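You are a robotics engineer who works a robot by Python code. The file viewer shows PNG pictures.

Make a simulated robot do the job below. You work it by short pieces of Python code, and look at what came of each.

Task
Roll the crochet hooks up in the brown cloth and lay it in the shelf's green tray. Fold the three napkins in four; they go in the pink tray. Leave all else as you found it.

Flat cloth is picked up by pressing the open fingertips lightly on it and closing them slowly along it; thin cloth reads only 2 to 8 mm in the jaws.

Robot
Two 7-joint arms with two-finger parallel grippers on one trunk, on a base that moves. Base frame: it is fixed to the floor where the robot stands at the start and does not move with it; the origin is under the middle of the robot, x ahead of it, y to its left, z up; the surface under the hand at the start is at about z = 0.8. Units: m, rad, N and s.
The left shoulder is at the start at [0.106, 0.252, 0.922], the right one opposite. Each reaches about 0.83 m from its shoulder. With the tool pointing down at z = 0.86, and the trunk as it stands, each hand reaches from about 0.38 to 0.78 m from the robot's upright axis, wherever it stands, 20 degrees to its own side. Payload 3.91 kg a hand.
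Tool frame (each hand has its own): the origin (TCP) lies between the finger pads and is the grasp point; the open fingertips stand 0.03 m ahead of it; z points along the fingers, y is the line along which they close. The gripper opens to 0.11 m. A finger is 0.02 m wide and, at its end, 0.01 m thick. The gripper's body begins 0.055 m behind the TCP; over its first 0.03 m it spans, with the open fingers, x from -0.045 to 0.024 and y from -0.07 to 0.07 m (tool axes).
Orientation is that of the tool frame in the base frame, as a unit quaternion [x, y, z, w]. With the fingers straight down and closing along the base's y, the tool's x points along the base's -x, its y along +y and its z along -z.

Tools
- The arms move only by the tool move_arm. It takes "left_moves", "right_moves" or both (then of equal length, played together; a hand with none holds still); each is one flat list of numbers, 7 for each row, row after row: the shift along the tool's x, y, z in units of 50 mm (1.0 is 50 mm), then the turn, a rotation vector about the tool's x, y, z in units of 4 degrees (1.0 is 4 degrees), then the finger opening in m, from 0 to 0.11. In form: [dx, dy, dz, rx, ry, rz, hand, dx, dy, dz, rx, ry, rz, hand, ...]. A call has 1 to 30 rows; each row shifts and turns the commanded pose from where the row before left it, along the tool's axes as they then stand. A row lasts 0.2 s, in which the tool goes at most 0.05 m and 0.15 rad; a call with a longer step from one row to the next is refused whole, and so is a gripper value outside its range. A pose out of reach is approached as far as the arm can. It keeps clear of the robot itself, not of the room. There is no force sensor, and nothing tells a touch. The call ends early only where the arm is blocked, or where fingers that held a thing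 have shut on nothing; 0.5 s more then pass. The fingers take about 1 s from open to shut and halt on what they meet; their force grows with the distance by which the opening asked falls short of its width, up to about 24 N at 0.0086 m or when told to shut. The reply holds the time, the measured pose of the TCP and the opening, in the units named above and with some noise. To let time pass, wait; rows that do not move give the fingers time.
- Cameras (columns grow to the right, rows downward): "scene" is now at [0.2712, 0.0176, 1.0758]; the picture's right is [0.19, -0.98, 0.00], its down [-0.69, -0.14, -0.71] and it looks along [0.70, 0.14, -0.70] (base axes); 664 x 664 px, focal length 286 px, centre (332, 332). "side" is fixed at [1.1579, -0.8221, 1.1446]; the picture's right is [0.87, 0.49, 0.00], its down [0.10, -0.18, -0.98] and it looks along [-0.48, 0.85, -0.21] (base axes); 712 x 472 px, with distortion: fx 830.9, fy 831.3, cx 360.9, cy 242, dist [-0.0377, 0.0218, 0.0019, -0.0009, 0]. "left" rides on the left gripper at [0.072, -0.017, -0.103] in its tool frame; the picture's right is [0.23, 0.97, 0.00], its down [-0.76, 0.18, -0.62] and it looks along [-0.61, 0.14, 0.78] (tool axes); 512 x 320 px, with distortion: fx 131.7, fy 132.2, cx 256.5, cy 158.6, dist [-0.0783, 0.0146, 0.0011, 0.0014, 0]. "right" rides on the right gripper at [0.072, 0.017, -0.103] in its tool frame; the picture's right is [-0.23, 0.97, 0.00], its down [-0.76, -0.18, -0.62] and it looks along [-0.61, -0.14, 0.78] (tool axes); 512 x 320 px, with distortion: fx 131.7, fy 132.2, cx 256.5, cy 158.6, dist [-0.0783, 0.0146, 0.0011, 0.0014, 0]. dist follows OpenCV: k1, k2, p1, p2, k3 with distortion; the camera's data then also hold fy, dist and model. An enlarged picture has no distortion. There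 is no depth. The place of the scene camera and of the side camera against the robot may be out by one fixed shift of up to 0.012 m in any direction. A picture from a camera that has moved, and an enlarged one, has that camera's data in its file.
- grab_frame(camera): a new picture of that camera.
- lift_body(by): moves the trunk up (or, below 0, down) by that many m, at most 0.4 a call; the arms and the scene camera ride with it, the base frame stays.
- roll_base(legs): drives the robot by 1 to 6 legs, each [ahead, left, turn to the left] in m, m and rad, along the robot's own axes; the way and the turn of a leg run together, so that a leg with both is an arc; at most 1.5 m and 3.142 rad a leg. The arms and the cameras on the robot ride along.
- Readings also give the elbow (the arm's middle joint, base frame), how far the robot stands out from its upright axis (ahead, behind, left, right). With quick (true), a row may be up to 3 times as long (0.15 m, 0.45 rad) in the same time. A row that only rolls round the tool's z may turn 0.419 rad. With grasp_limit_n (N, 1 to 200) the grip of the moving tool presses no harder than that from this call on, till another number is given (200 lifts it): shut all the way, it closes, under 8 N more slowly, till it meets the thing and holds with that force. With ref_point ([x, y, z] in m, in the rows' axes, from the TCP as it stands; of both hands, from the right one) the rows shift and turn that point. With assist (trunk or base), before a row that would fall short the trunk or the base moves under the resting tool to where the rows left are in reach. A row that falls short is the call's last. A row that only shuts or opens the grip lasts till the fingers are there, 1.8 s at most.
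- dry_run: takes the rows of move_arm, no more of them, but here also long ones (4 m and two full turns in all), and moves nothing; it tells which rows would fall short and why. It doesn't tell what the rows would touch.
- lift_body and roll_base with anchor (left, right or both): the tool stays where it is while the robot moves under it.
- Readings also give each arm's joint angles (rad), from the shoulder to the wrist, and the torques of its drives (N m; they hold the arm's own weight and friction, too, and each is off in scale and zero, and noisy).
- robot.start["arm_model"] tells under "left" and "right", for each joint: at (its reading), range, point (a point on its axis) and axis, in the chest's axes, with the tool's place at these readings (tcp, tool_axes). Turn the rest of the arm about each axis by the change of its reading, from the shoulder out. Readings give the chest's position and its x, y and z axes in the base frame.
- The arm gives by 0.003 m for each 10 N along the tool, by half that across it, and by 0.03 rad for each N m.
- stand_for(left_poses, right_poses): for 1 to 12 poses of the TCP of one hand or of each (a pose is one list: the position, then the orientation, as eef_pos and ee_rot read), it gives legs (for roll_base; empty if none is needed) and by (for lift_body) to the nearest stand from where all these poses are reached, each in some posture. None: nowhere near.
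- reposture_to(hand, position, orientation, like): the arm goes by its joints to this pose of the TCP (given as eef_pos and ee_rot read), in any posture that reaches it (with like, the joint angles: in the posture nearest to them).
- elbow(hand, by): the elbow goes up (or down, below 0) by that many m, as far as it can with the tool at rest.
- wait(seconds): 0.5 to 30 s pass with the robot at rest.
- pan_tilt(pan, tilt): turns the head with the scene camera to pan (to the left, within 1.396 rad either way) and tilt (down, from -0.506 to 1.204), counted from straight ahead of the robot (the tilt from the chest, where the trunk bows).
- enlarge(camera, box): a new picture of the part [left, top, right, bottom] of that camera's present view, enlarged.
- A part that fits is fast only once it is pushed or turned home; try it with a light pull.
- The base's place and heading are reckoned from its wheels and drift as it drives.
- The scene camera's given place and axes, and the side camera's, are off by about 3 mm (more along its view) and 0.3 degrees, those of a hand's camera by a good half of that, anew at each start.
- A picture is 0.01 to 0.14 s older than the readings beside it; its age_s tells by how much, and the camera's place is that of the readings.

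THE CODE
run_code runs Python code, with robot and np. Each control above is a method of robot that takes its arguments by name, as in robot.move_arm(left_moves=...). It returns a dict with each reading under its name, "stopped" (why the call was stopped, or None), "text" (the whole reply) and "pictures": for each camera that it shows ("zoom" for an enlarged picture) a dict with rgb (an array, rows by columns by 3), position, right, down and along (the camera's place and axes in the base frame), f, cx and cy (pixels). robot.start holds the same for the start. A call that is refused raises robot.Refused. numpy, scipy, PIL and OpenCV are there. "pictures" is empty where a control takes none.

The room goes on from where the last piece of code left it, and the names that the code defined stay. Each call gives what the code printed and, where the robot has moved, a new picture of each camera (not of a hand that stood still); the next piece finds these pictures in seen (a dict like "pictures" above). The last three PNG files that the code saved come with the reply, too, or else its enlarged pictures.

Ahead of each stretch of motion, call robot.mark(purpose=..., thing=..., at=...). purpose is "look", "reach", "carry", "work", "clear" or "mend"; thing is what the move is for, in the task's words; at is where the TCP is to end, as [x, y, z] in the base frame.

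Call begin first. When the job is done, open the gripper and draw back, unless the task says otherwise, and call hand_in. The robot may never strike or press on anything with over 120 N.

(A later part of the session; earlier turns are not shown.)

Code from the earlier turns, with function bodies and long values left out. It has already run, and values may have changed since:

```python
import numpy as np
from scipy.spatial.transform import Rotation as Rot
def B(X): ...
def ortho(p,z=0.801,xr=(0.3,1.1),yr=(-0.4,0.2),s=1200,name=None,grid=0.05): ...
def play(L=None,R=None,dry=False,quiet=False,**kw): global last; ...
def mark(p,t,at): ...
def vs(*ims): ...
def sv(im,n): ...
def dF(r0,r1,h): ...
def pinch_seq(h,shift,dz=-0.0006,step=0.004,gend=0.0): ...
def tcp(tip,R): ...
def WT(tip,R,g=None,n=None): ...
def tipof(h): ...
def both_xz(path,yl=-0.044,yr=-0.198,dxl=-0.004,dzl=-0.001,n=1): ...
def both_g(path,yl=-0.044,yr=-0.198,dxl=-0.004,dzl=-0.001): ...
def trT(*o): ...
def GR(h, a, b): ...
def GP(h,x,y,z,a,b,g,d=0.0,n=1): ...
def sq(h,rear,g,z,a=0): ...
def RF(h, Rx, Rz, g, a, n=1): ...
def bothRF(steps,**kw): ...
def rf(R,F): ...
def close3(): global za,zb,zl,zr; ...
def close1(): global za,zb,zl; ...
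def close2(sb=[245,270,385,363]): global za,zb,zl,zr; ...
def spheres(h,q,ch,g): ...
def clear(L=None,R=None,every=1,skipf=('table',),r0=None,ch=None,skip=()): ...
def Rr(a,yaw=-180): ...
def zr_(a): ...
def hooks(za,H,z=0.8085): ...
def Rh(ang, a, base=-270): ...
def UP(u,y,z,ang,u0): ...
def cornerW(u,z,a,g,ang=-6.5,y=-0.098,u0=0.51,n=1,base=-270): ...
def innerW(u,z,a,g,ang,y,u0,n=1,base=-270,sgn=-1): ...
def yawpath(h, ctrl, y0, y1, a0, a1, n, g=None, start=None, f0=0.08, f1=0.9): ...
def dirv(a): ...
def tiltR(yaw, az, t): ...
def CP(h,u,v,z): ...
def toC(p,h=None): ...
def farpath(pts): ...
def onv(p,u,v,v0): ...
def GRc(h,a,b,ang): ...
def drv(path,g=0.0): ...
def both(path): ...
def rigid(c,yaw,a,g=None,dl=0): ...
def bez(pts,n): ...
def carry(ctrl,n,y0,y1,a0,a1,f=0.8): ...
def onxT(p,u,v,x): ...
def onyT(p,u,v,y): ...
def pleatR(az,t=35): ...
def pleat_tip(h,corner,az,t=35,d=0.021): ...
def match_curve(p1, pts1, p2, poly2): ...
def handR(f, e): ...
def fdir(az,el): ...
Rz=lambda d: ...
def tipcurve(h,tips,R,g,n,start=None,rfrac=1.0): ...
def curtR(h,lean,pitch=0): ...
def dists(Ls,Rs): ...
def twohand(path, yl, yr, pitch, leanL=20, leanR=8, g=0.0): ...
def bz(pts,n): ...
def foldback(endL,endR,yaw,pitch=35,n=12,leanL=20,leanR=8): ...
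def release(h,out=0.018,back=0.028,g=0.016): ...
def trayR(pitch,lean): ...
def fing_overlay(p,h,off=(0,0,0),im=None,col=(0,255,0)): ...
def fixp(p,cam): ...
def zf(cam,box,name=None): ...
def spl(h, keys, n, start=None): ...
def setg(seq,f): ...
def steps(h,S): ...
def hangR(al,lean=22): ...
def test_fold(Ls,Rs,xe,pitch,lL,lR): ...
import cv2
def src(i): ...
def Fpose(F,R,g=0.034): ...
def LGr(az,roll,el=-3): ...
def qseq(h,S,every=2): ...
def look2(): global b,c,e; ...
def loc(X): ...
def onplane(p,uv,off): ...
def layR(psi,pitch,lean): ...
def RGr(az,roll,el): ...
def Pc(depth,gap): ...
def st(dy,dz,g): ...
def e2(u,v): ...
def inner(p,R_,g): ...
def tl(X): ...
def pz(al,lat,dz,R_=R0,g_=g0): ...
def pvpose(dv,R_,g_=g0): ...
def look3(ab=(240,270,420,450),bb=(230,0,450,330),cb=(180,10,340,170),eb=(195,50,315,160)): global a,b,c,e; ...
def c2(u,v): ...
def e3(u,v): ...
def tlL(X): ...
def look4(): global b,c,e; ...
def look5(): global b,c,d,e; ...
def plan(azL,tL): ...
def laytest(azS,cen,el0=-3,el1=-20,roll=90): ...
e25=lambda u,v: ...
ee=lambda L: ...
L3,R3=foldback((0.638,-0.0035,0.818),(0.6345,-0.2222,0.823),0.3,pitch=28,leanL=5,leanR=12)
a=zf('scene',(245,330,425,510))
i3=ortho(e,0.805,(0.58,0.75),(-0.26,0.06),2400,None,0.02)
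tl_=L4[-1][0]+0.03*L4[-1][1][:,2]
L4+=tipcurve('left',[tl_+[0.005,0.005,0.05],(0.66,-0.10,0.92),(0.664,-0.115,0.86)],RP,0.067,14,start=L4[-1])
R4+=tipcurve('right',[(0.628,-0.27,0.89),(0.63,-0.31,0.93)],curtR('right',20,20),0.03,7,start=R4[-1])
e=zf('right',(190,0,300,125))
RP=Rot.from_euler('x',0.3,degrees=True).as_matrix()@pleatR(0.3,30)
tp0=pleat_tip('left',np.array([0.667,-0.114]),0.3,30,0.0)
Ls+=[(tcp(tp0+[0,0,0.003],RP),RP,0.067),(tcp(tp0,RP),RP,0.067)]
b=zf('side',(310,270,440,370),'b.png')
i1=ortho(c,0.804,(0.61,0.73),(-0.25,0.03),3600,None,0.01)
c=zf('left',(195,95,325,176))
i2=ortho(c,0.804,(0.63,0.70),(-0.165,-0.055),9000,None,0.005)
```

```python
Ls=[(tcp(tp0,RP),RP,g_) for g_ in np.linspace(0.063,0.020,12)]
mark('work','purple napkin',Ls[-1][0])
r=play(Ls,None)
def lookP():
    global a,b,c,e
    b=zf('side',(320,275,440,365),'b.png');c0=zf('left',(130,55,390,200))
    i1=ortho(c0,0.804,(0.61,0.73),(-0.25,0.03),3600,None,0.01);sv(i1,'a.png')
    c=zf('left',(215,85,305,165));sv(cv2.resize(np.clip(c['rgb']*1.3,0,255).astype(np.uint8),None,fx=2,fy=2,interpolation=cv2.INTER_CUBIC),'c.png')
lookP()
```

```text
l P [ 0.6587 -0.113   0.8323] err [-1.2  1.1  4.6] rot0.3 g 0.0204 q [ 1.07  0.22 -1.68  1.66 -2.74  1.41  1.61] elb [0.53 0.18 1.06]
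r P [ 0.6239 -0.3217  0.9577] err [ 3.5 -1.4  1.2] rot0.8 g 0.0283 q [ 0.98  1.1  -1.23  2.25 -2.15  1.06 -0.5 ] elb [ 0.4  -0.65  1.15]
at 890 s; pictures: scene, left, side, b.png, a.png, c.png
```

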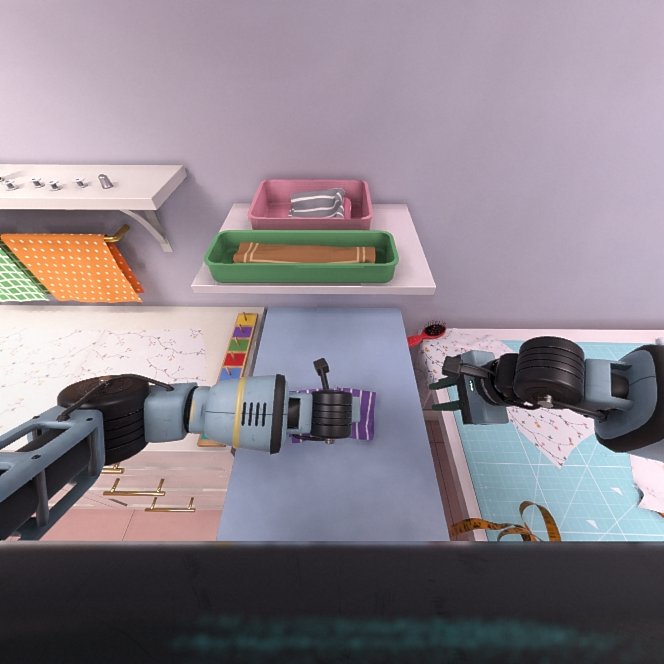

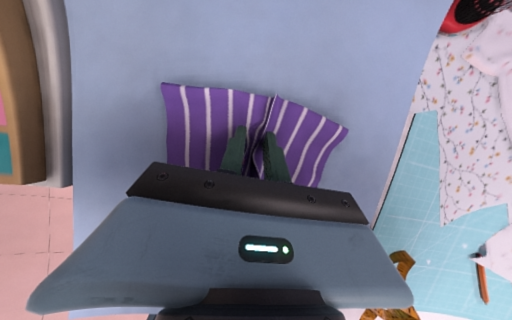

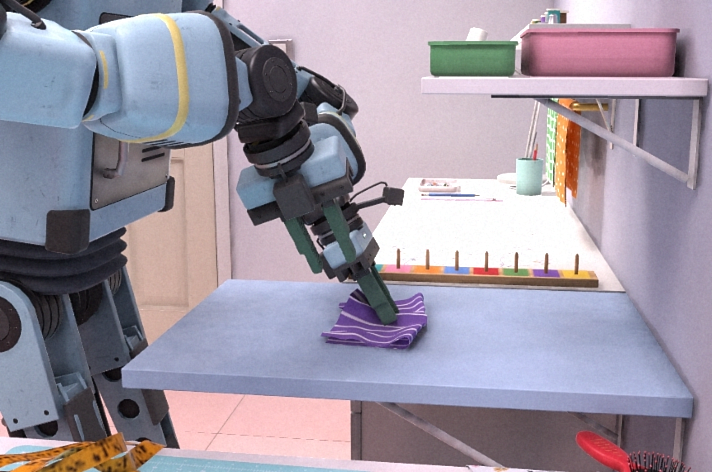

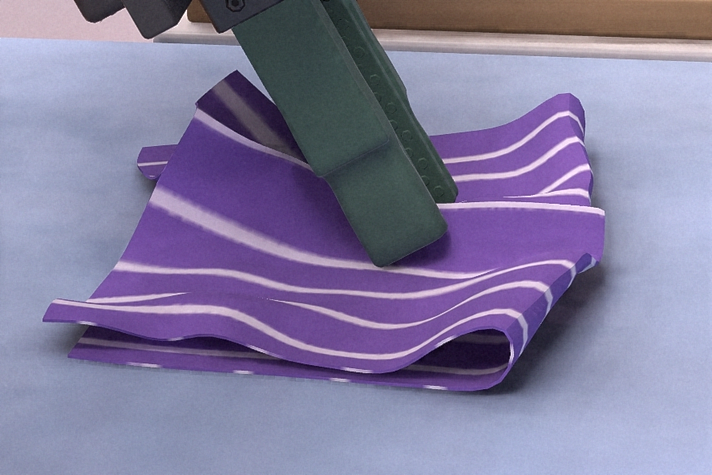

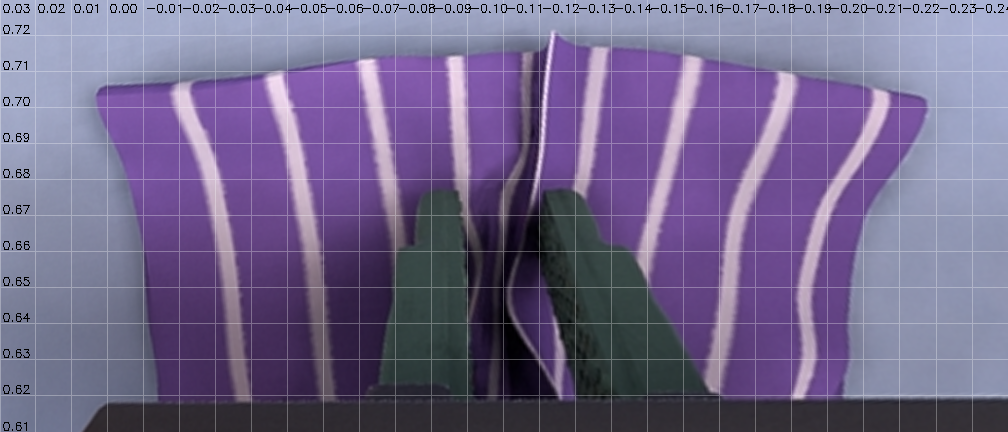

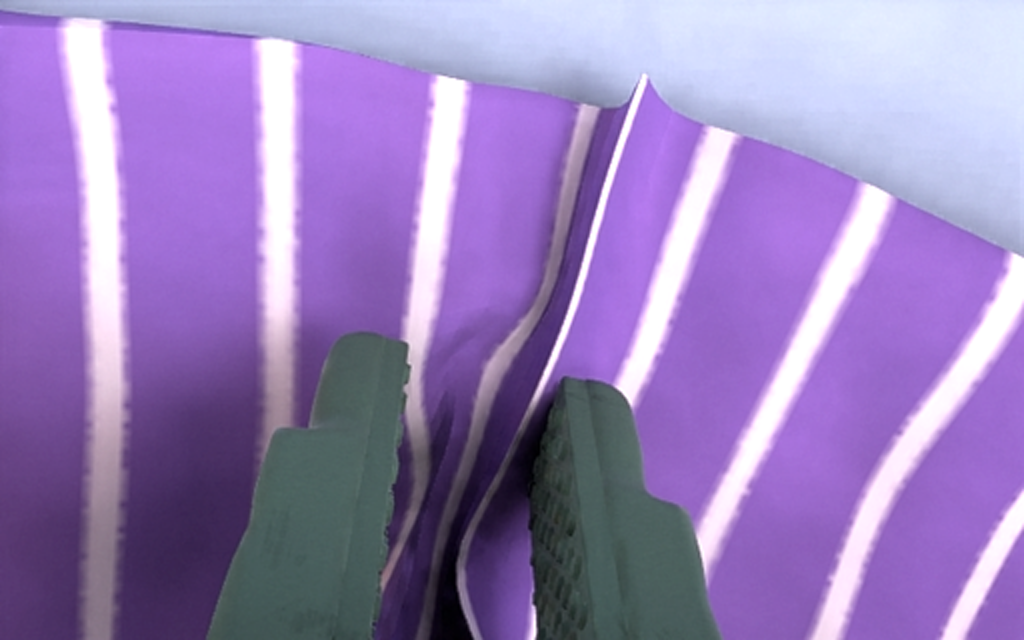

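```python
c=zf('left',(235,125,280,175));e=zf('right',(205,0,275,44))
sv(vs(cv2.resize(np.clip(255*(c['rgb']/255.)**0.55,0,255).astype(np.uint8),None,fx=2,fy=2,interpolation=cv2.INTER_CUBIC),cv2.resize(np.clip(255*(e['rgb']/255.)**0.6,0,255).astype(np.uint8),None,fx=2,fy=2,interpolation=cv2.INTER_CUBIC)),'c.png')
a=zf('scene',(300,405,385,460),'a.png');b=zf('side',(340,283,420,336),'b.png')
```

```text
at 890 s; pictures: c.png, a.png, b.png
```

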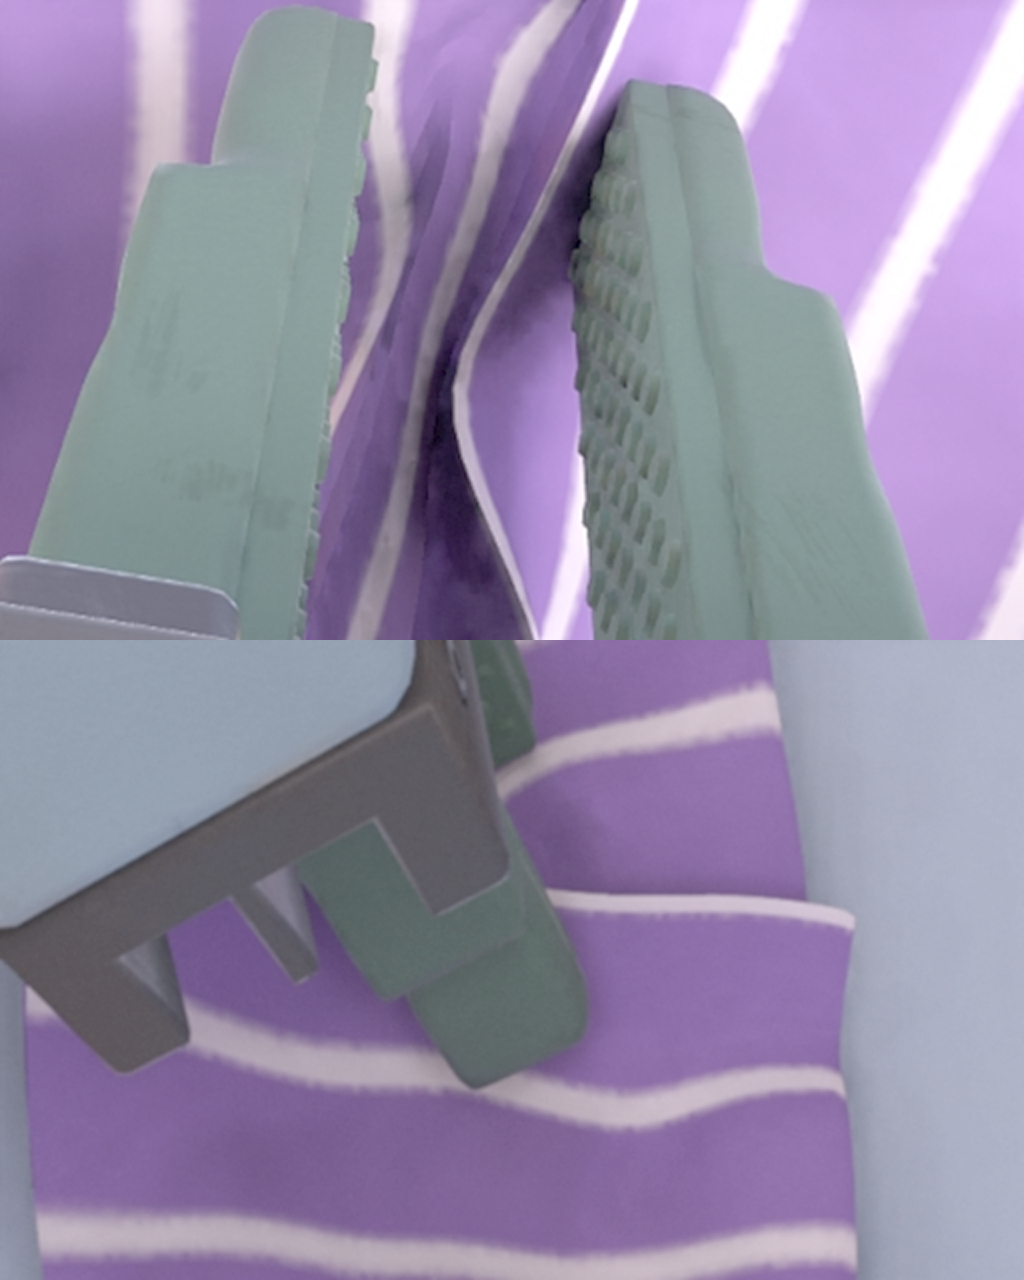

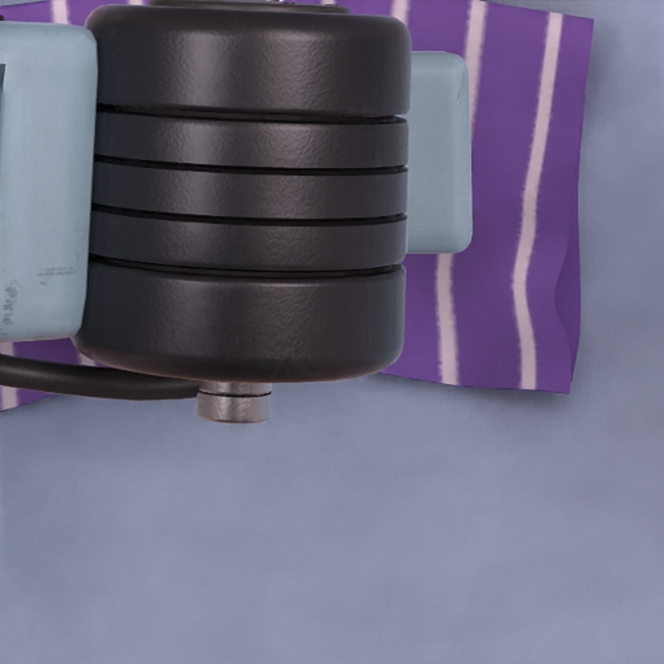

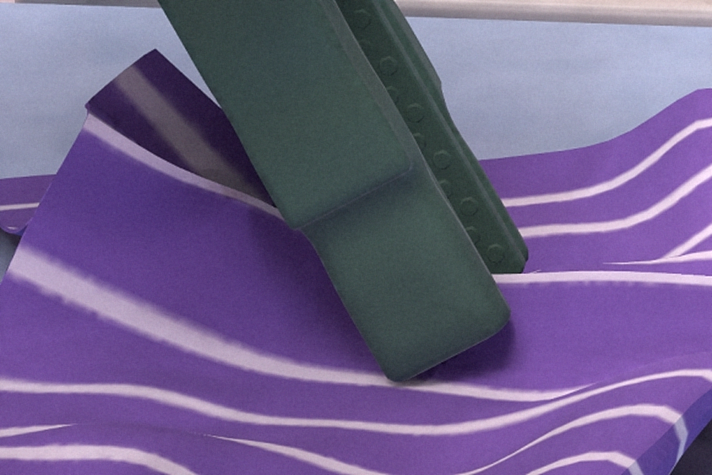

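```python
Ls=[(tcp(tp0,RP),RP,g_) for g_ in np.linspace(0.026,0.056,6)]
mark('mend','purple napkin',Ls[-1][0])
r=play(Ls,None);lookP()
```

```text
l P [ 0.6585 -0.1135  0.8324] err [-1.4  0.7  4.7] rot0.2 g 0.0557 q [ 1.07  0.22 -1.68  1.66 -2.74  1.41  1.61] elb [0.53 0.18 1.06]
r P [ 0.6239 -0.3219  0.9576] err [ 3.5 -1.6  1.1] rot0.8 g 0.0283 q [ 0.98  1.1  -1.23  2.25 -2.15  1.06 -0.5 ] elb [ 0.4  -0.65  1.15]
at 893 s; pictures: scene, left, side, b.png, a.png, c.png
```

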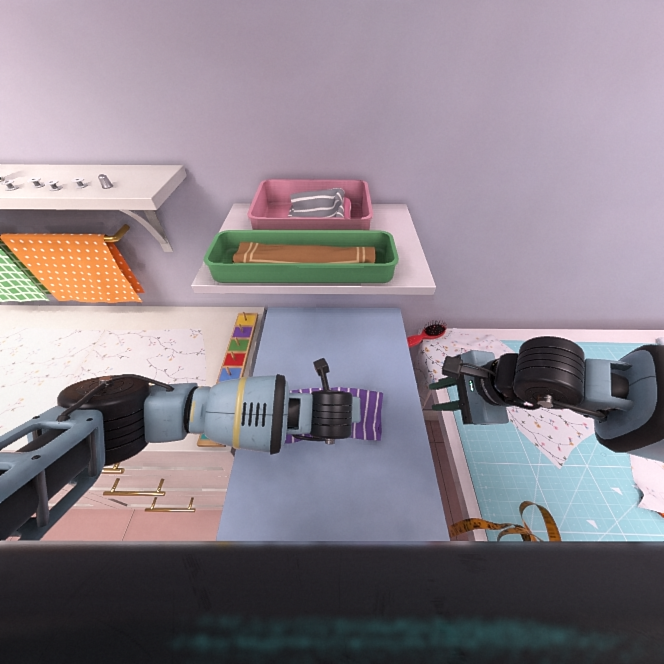

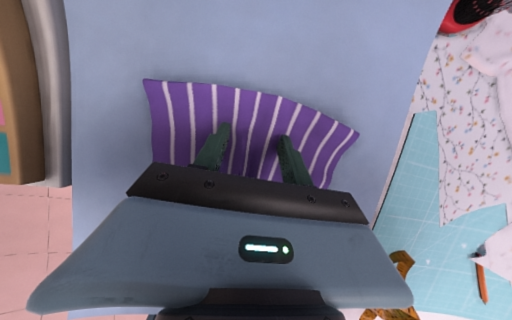

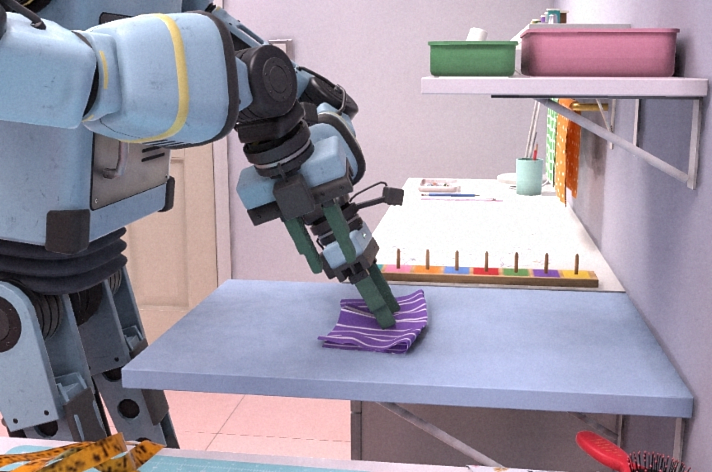

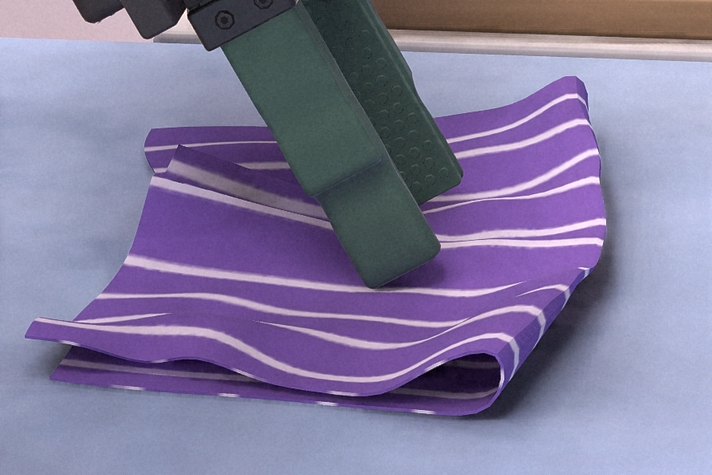

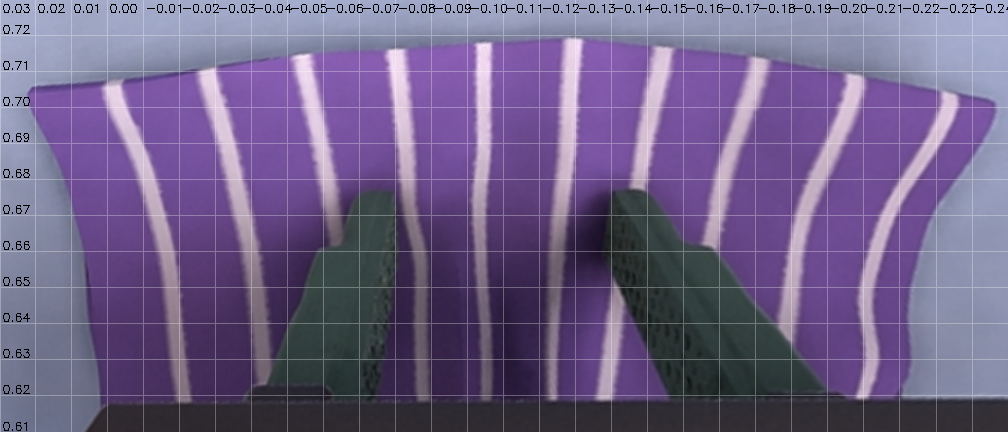

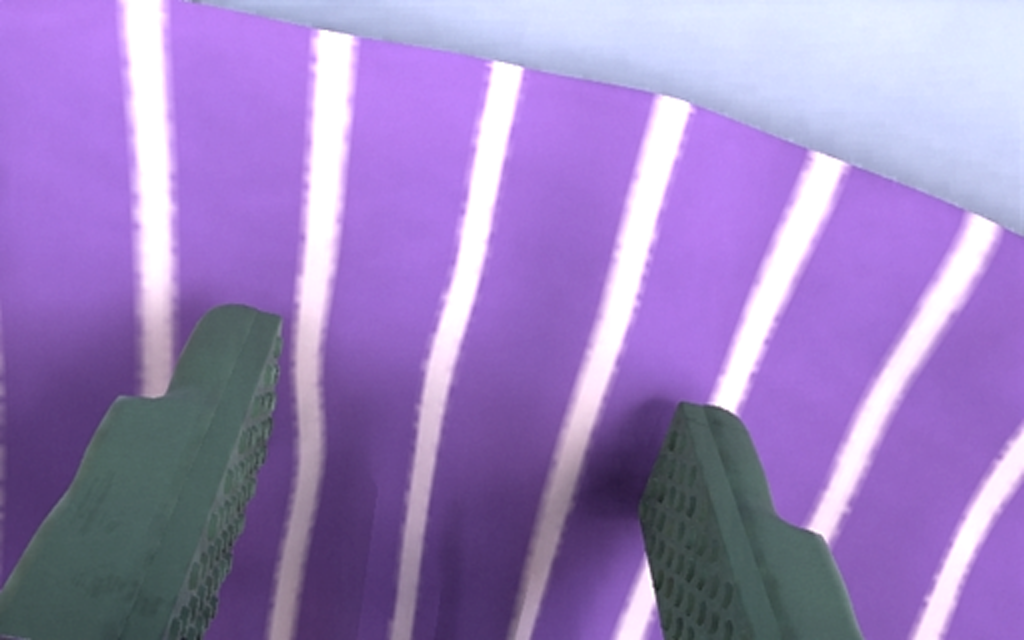

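```python
tp1=tp0+[-0.033,0,0]
Ls=[(tcp(p_,RP),RP,g_) for p_,g_ in [(tp0+[0,0,0.006],0.058),(tp0+[-0.008,0,0.014],0.062),(tp0+[-0.022,0,0.017],0.062),(tp1+[0,0,0.012],0.062),(tp1+[0,0,0.005],0.062),(tp1+[0,0,0.0005],0.062),(tp1+[0,0,0.0003],0.062)]]
Ls+=[(tcp(tp1+[0,0,0.0003],RP),RP,g_) for g_ in (0.066,0.070,0.074,0.078,0.082)]
mark('mend','purple napkin',Ls[-1][0])
r=play(Ls,None)
b=zf('side',(310,270,440,370),'b.png');c0=zf('left',(110,30,410,200))
i1=ortho(c0,0.804,(0.58,0.73),(-0.25,0.03),3600,None,0.01);sv(i1,'a.png')
```

```text
l P [ 0.6254 -0.1138  0.8328] err [-1.5  0.4  4.8] rot0.2 g 0.0809 q [ 1.09  0.22 -1.76  1.76 -2.74  1.46  1.72] elb [0.53 0.19 1.07]
r P [ 0.6237 -0.3219  0.9575] err [ 3.3 -1.6  1. ] rot0.7 g 0.0283 q [ 0.98  1.1  -1.23  2.25 -2.15  1.06 -0.5 ] elb [ 0.4  -0.65  1.15]
at 896 s; pictures: scene, left, side, b.png, a.png
```

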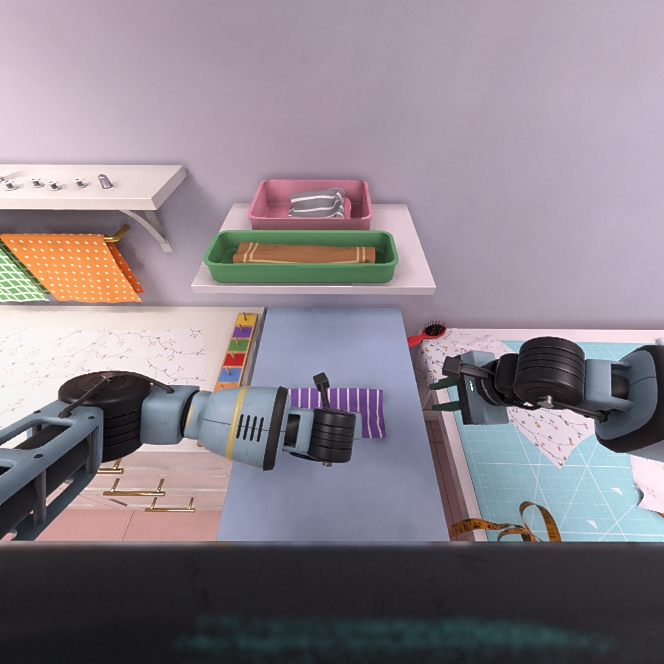

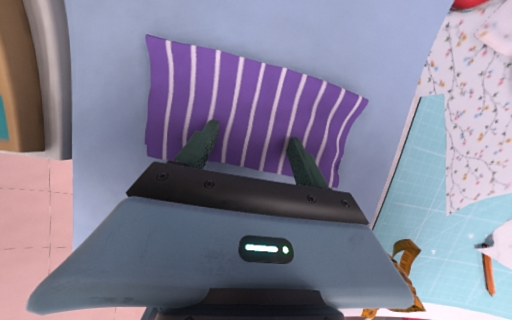

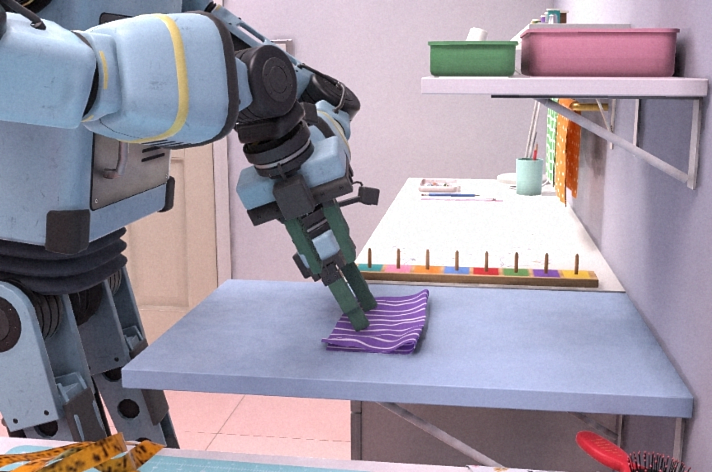

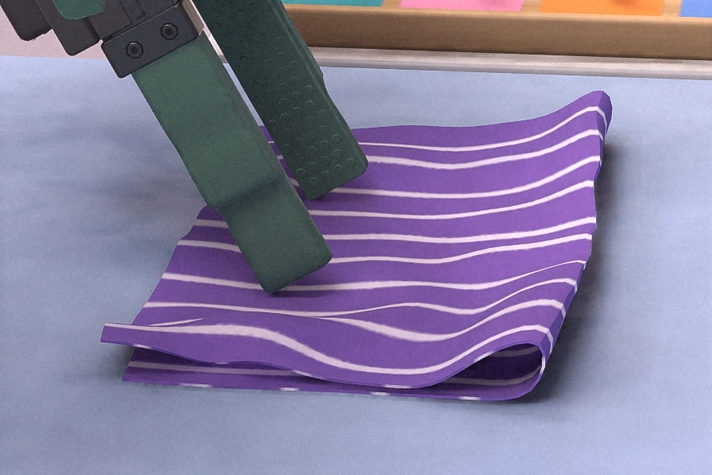

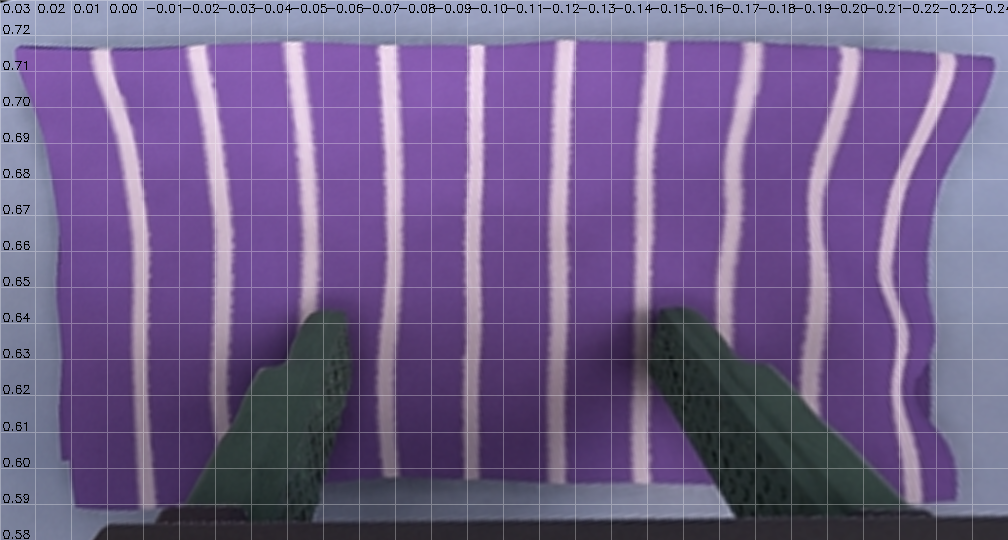

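```python
RP=Rot.from_euler('x',0.3,degrees=True).as_matrix()@pleatR(0,30)
tp2=pleat_tip('left',np.array([0.681,-0.1122]),0,30,0.0);tp2[2]-=0.0030
Ls=[(tcp(p_,RP),RP,g_) for p_,g_ in [(tp1+[0,0,0.006],0.082),(tp1+[0.008,0,0.014],0.07),(tp1+[0.025,0.001,0.02],0.052),(tp2+[-0.005,0,0.018],0.050),(tp2+[0,0,0.011],0.050),(tp2+[0,0,0.005],0.050),(tp2+[0,0,0.001],0.050),(tp2,0.050)]]
Ls+=[(tcp(tp2,RP),RP,g_) for g_ in (0.0465,0.043,0.0395,0.036)]
mark('work','purple napkin',Ls[-1][0])
r=play(Ls,None);lookP()
```

```text
l P [ 0.6723 -0.1116  0.8322] err [-1.6  0.8  4.5] rot0.1 g 0.0358 q [ 1.12  0.22 -1.72  1.63 -2.69  1.36  1.62] elb [0.54 0.18 1.08]
r P [ 0.6237 -0.3218  0.9575] err [ 3.3 -1.5  1. ] rot0.8 g 0.0283 q [ 0.98  1.1  -1.23  2.25 -2.15  1.06 -0.5 ] elb [ 0.4  -0.65  1.15]
at 899 s; pictures: scene, left, side, b.png, a.png, c.png
```

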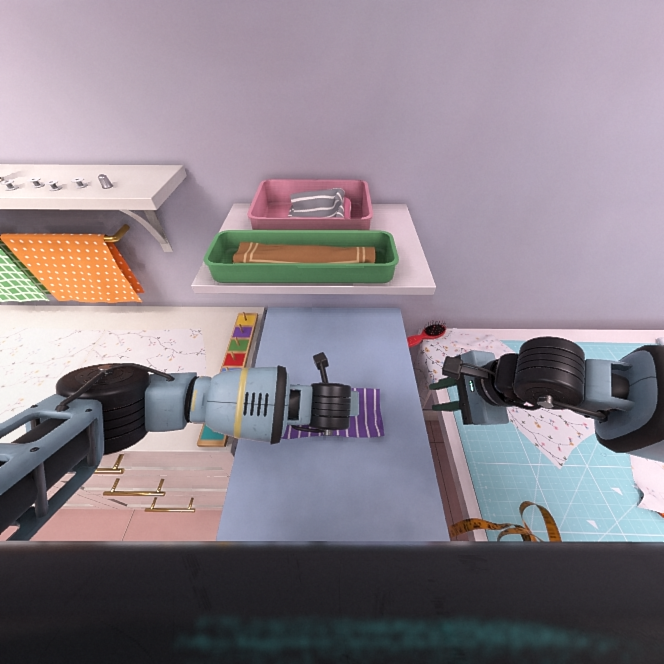

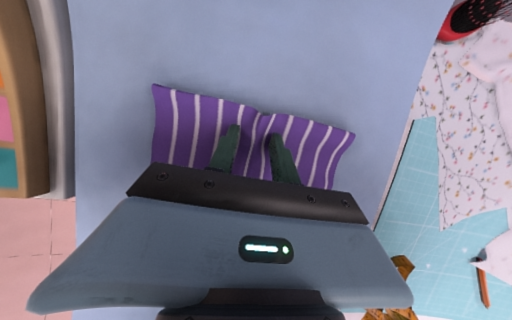

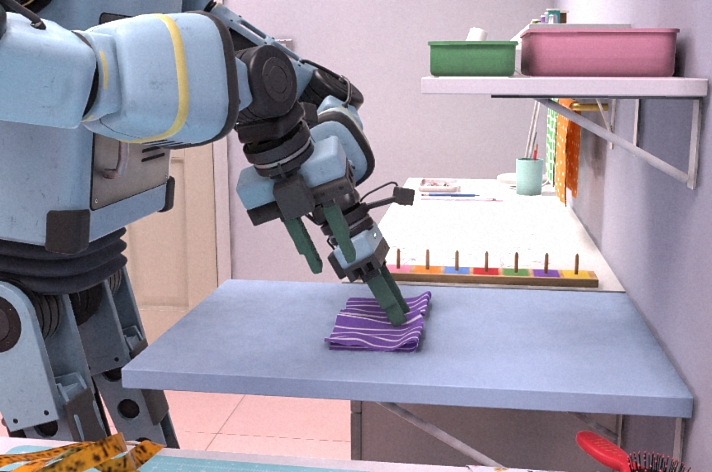

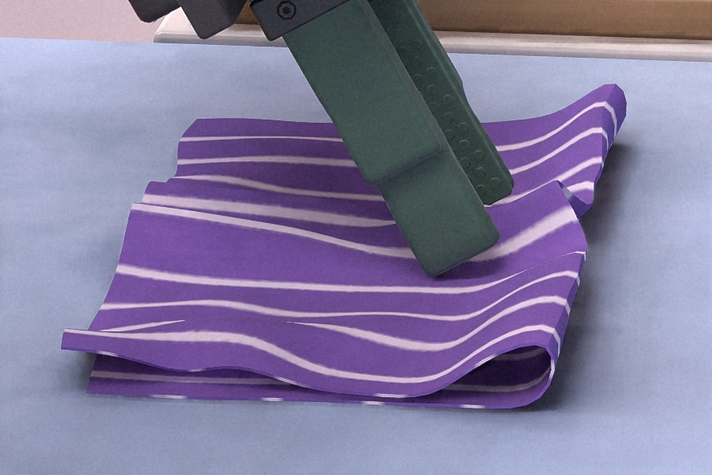

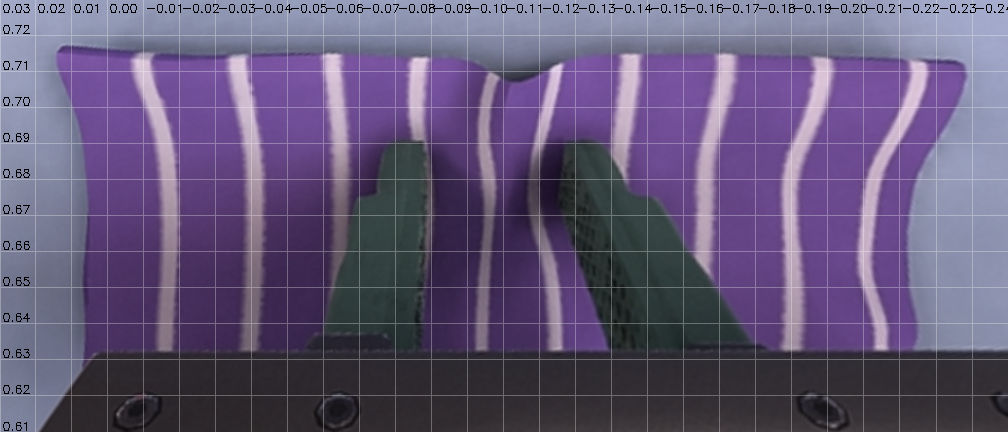

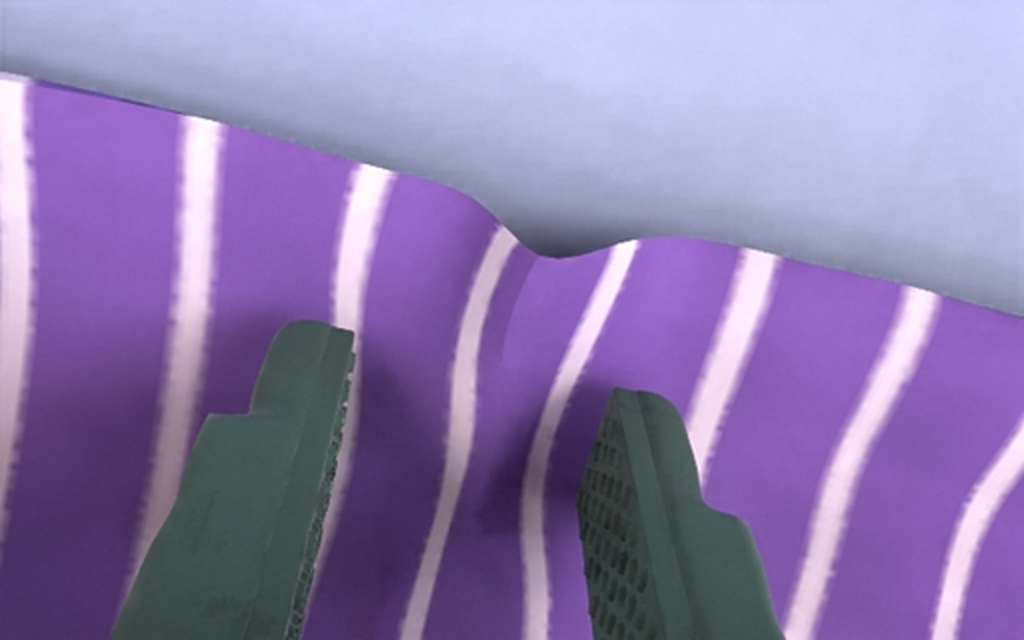

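```python
tp3=tp2+[-0.046,-0.001,0]
Ls=[(tcp(p_,RP),RP,g_) for p_,g_ in [(tp2+[0,0,0.006],0.036),(tp2+[-0.006,0,0.016],0.034),(tp2+[-0.022,0,0.024],0.028),(tp3+[0.005,0,0.022],0.025),(tp3+[0,0,0.015],0.025),(tp3+[0,0,0.009],0.025),(tp3+[0,0,0.004],0.025),(tp3+[0,0,0.0008],0.025),(tp3+[0,0,0.0005],0.025)]]
Ls+=[(tcp(tp3+[0,0,0.0005],RP),RP,g_) for g_ in (0.0215,0.018,0.0145)]
mark('mend','purple napkin',Ls[-1][0])
r=play(Ls,None)
b=zf('side',(310,270,440,370),'b.png');c0=zf('left',(110,30,410,200))
i1=ortho(c0,0.804,(0.58,0.73),(-0.25,0.03),3600,None,0.01);sv(i1,'a.png')
c=zf('left',(205,55,325,165));sv(cv2.resize(np.clip(c['rgb']*1.3,0,255).astype(np.uint8),None,fx=2,fy=2,interpolation=cv2.INTER_CUBIC),'c.png')
```

```text
l P [ 0.626  -0.1126  0.8325] err [-2.   0.7  4.3] rot0.3 g 0.0154 q [ 1.09  0.23 -1.76  1.76 -2.75  1.46  1.72] elb [0.53 0.19 1.07]
r P [ 0.6237 -0.3217  0.9575] err [ 3.4 -1.4  1. ] rot0.7 g 0.0283 q [ 0.98  1.1  -1.23  2.25 -2.15  1.06 -0.5 ] elb [ 0.4  -0.65  1.15]
at 901 s; pictures: scene, left, side, b.png, a.png, c.png
```

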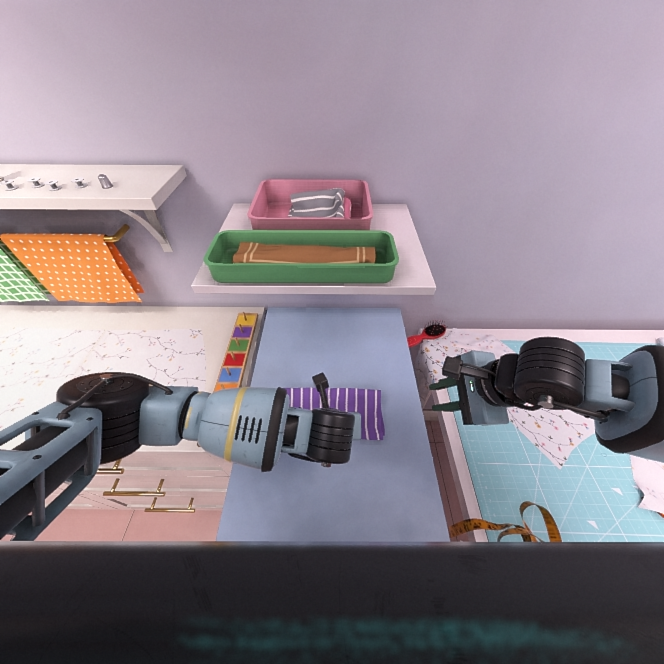

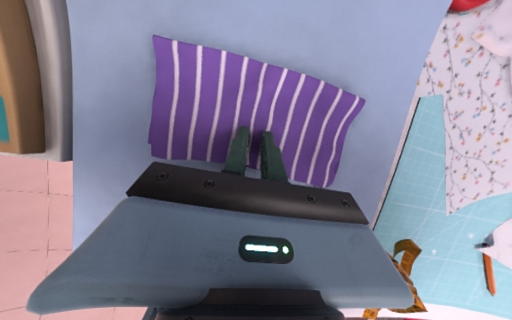

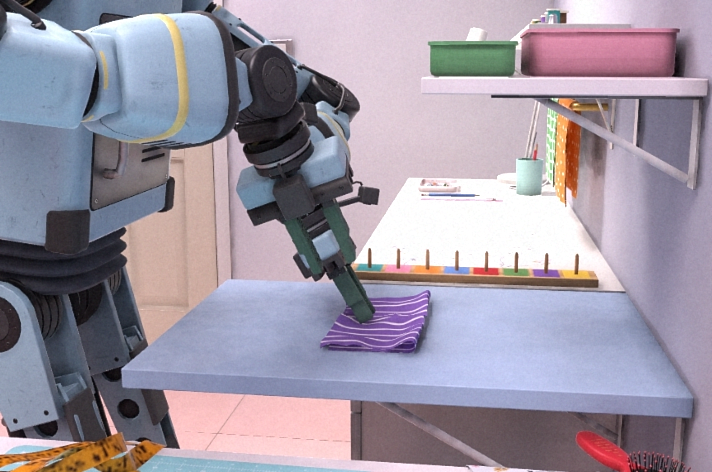

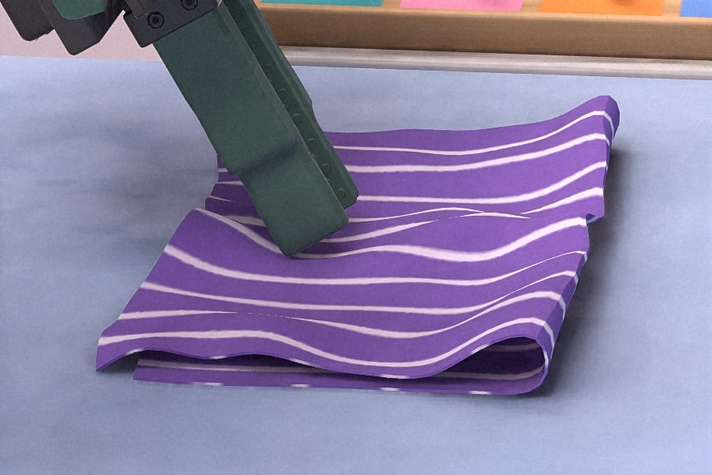

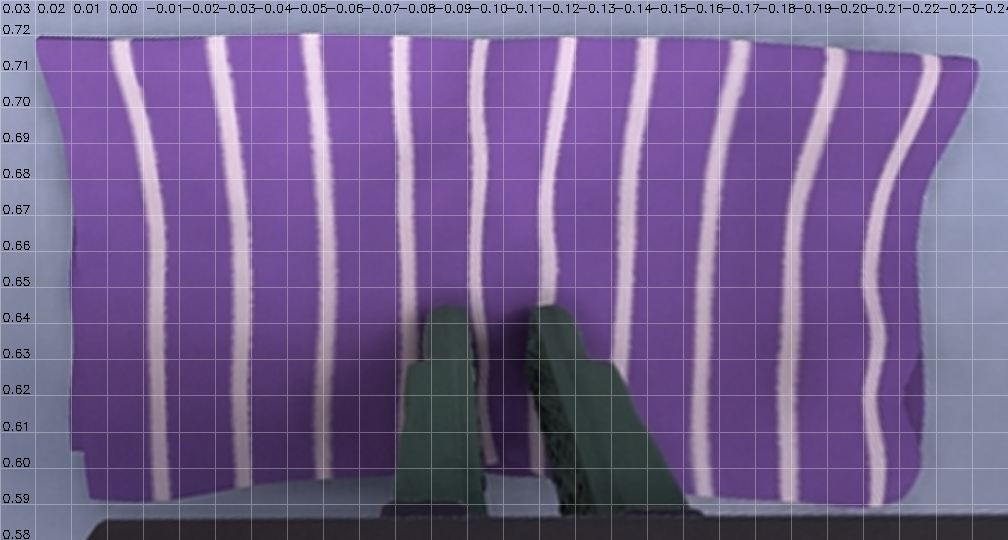

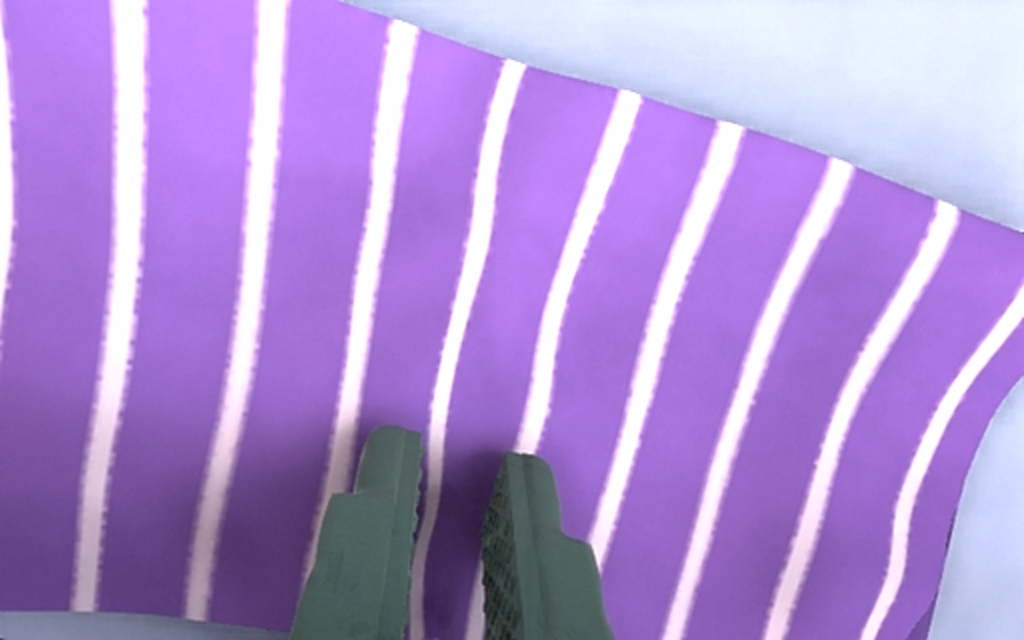

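```python
tp4=pleat_tip('left',np.array([0.674,-0.1123]),0,30,0.0);tp4[2]-=0.0020
Ls=[(tcp(p_,RP),RP,g_) for p_,g_ in [(tp3+[0,0,0.007],0.018),(tp3+[0.007,0,0.016],0.032),(tp3+[0.024,0,0.02],0.048),(tp4+[-0.003,0,0.016],0.049),(tp4+[0,0,0.009],0.049)]]
mark('reach','purple napkin',tcp(tp4,RP))
r=play(Ls,None)
b=zf('side',(320,275,440,365),'b.png');c0=zf('left',(130,55,390,200))
i1=ortho(c0,0.804,(0.61,0.73),(-0.25,0.03),3600,None,0.01);sv(i1,'a.png')
c=zf('left',(195,95,325,176));i2=ortho(c,0.804,(0.64,0.71),(-0.165,-0.055),9000,None,0.005);sv(i2,'c.png')
```

```text
l P [ 0.6657 -0.1109  0.8394] err [-1.2  1.6  1.7] rot0.5 g 0.049 q [ 1.13  0.22 -1.71  1.67 -2.69  1.4   1.64] elb [0.54 0.19 1.08]
r P [ 0.6241 -0.3219  0.9578] err [ 3.7 -1.7  1.3] rot0.8 g 0.0283 q [ 0.98  1.1  -1.23  2.25 -2.15  1.06 -0.5 ] elb [ 0.4  -0.65  1.15]
at 903 s; pictures: scene, left, side, b.png, a.png, c.png
```

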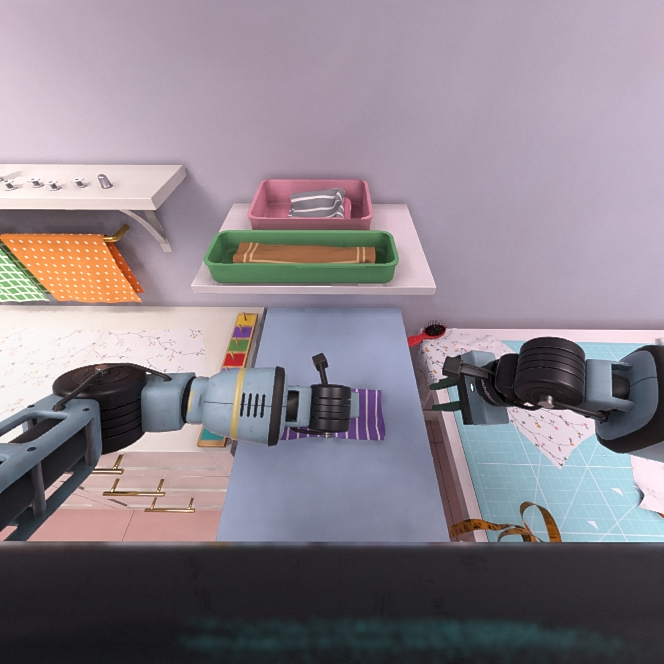

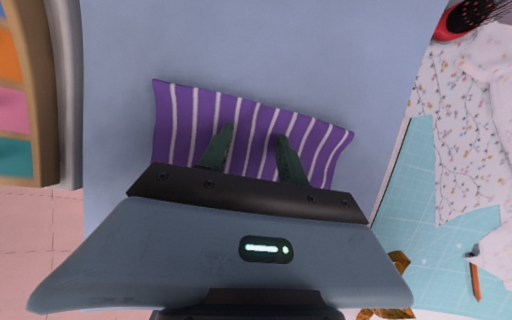

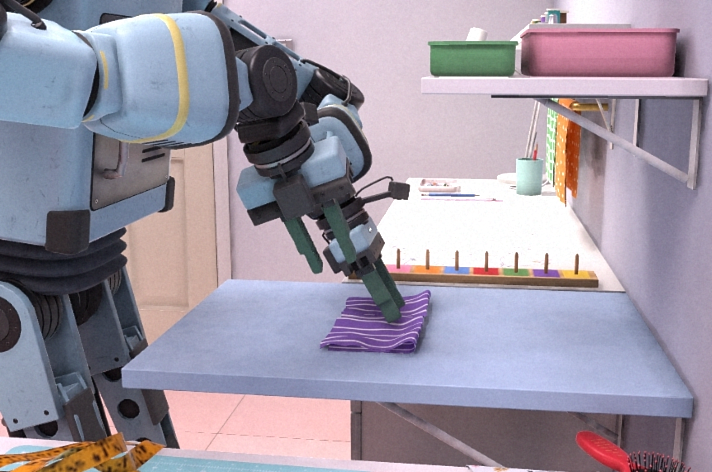

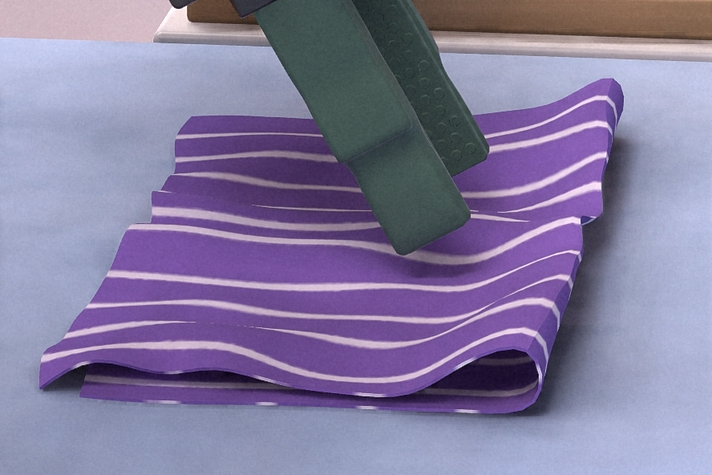

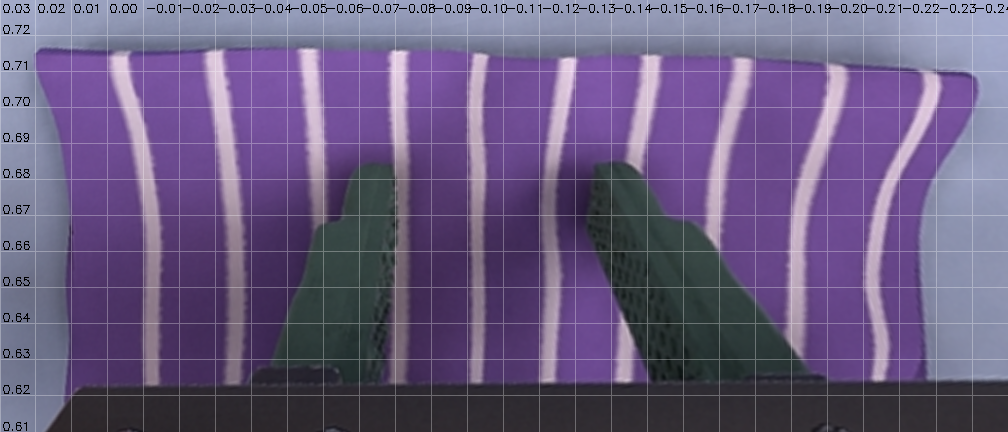

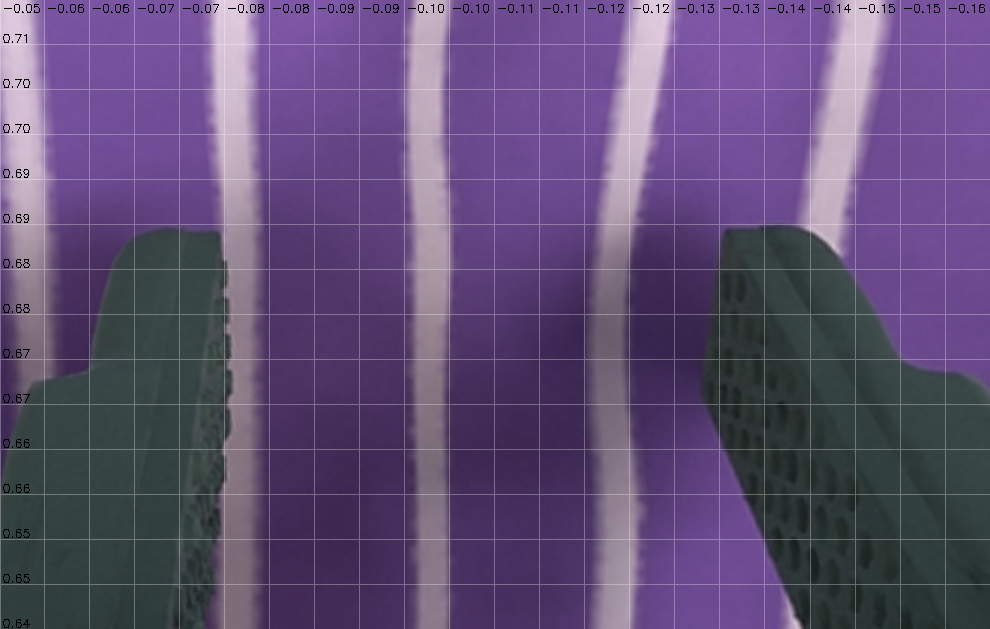

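```python
Ls=[(tcp(tp4+[0,0,0.004],RP),RP,0.049),(tcp(tp4+[0,0,0.0005],RP),RP,0.049),(tcp(tp4,RP),RP,0.049)]
Ls+=[(tcp(tp4,RP),RP,g_) for g_ in np.linspace(0.045,0.025,6)]
mark('work','purple napkin',Ls[-1][0])
r=play(Ls,None);lookP()
```

```text
l P [ 0.6656 -0.1114  0.8324] err [-1.3  1.1  3.7] rot0.4 g 0.0246 q [ 1.13  0.22 -1.74  1.65 -2.69  1.38  1.65] elb [0.54 0.18 1.08]
r P [ 0.6239 -0.3219  0.9578] err [ 3.5 -1.6  1.3] rot0.8 g 0.0283 q [ 0.98  1.1  -1.23  2.25 -2.15  1.06 -0.5 ] elb [ 0.4  -0.65  1.15]
at 906 s; pictures: scene, left, side, b.png, a.png, c.png
```

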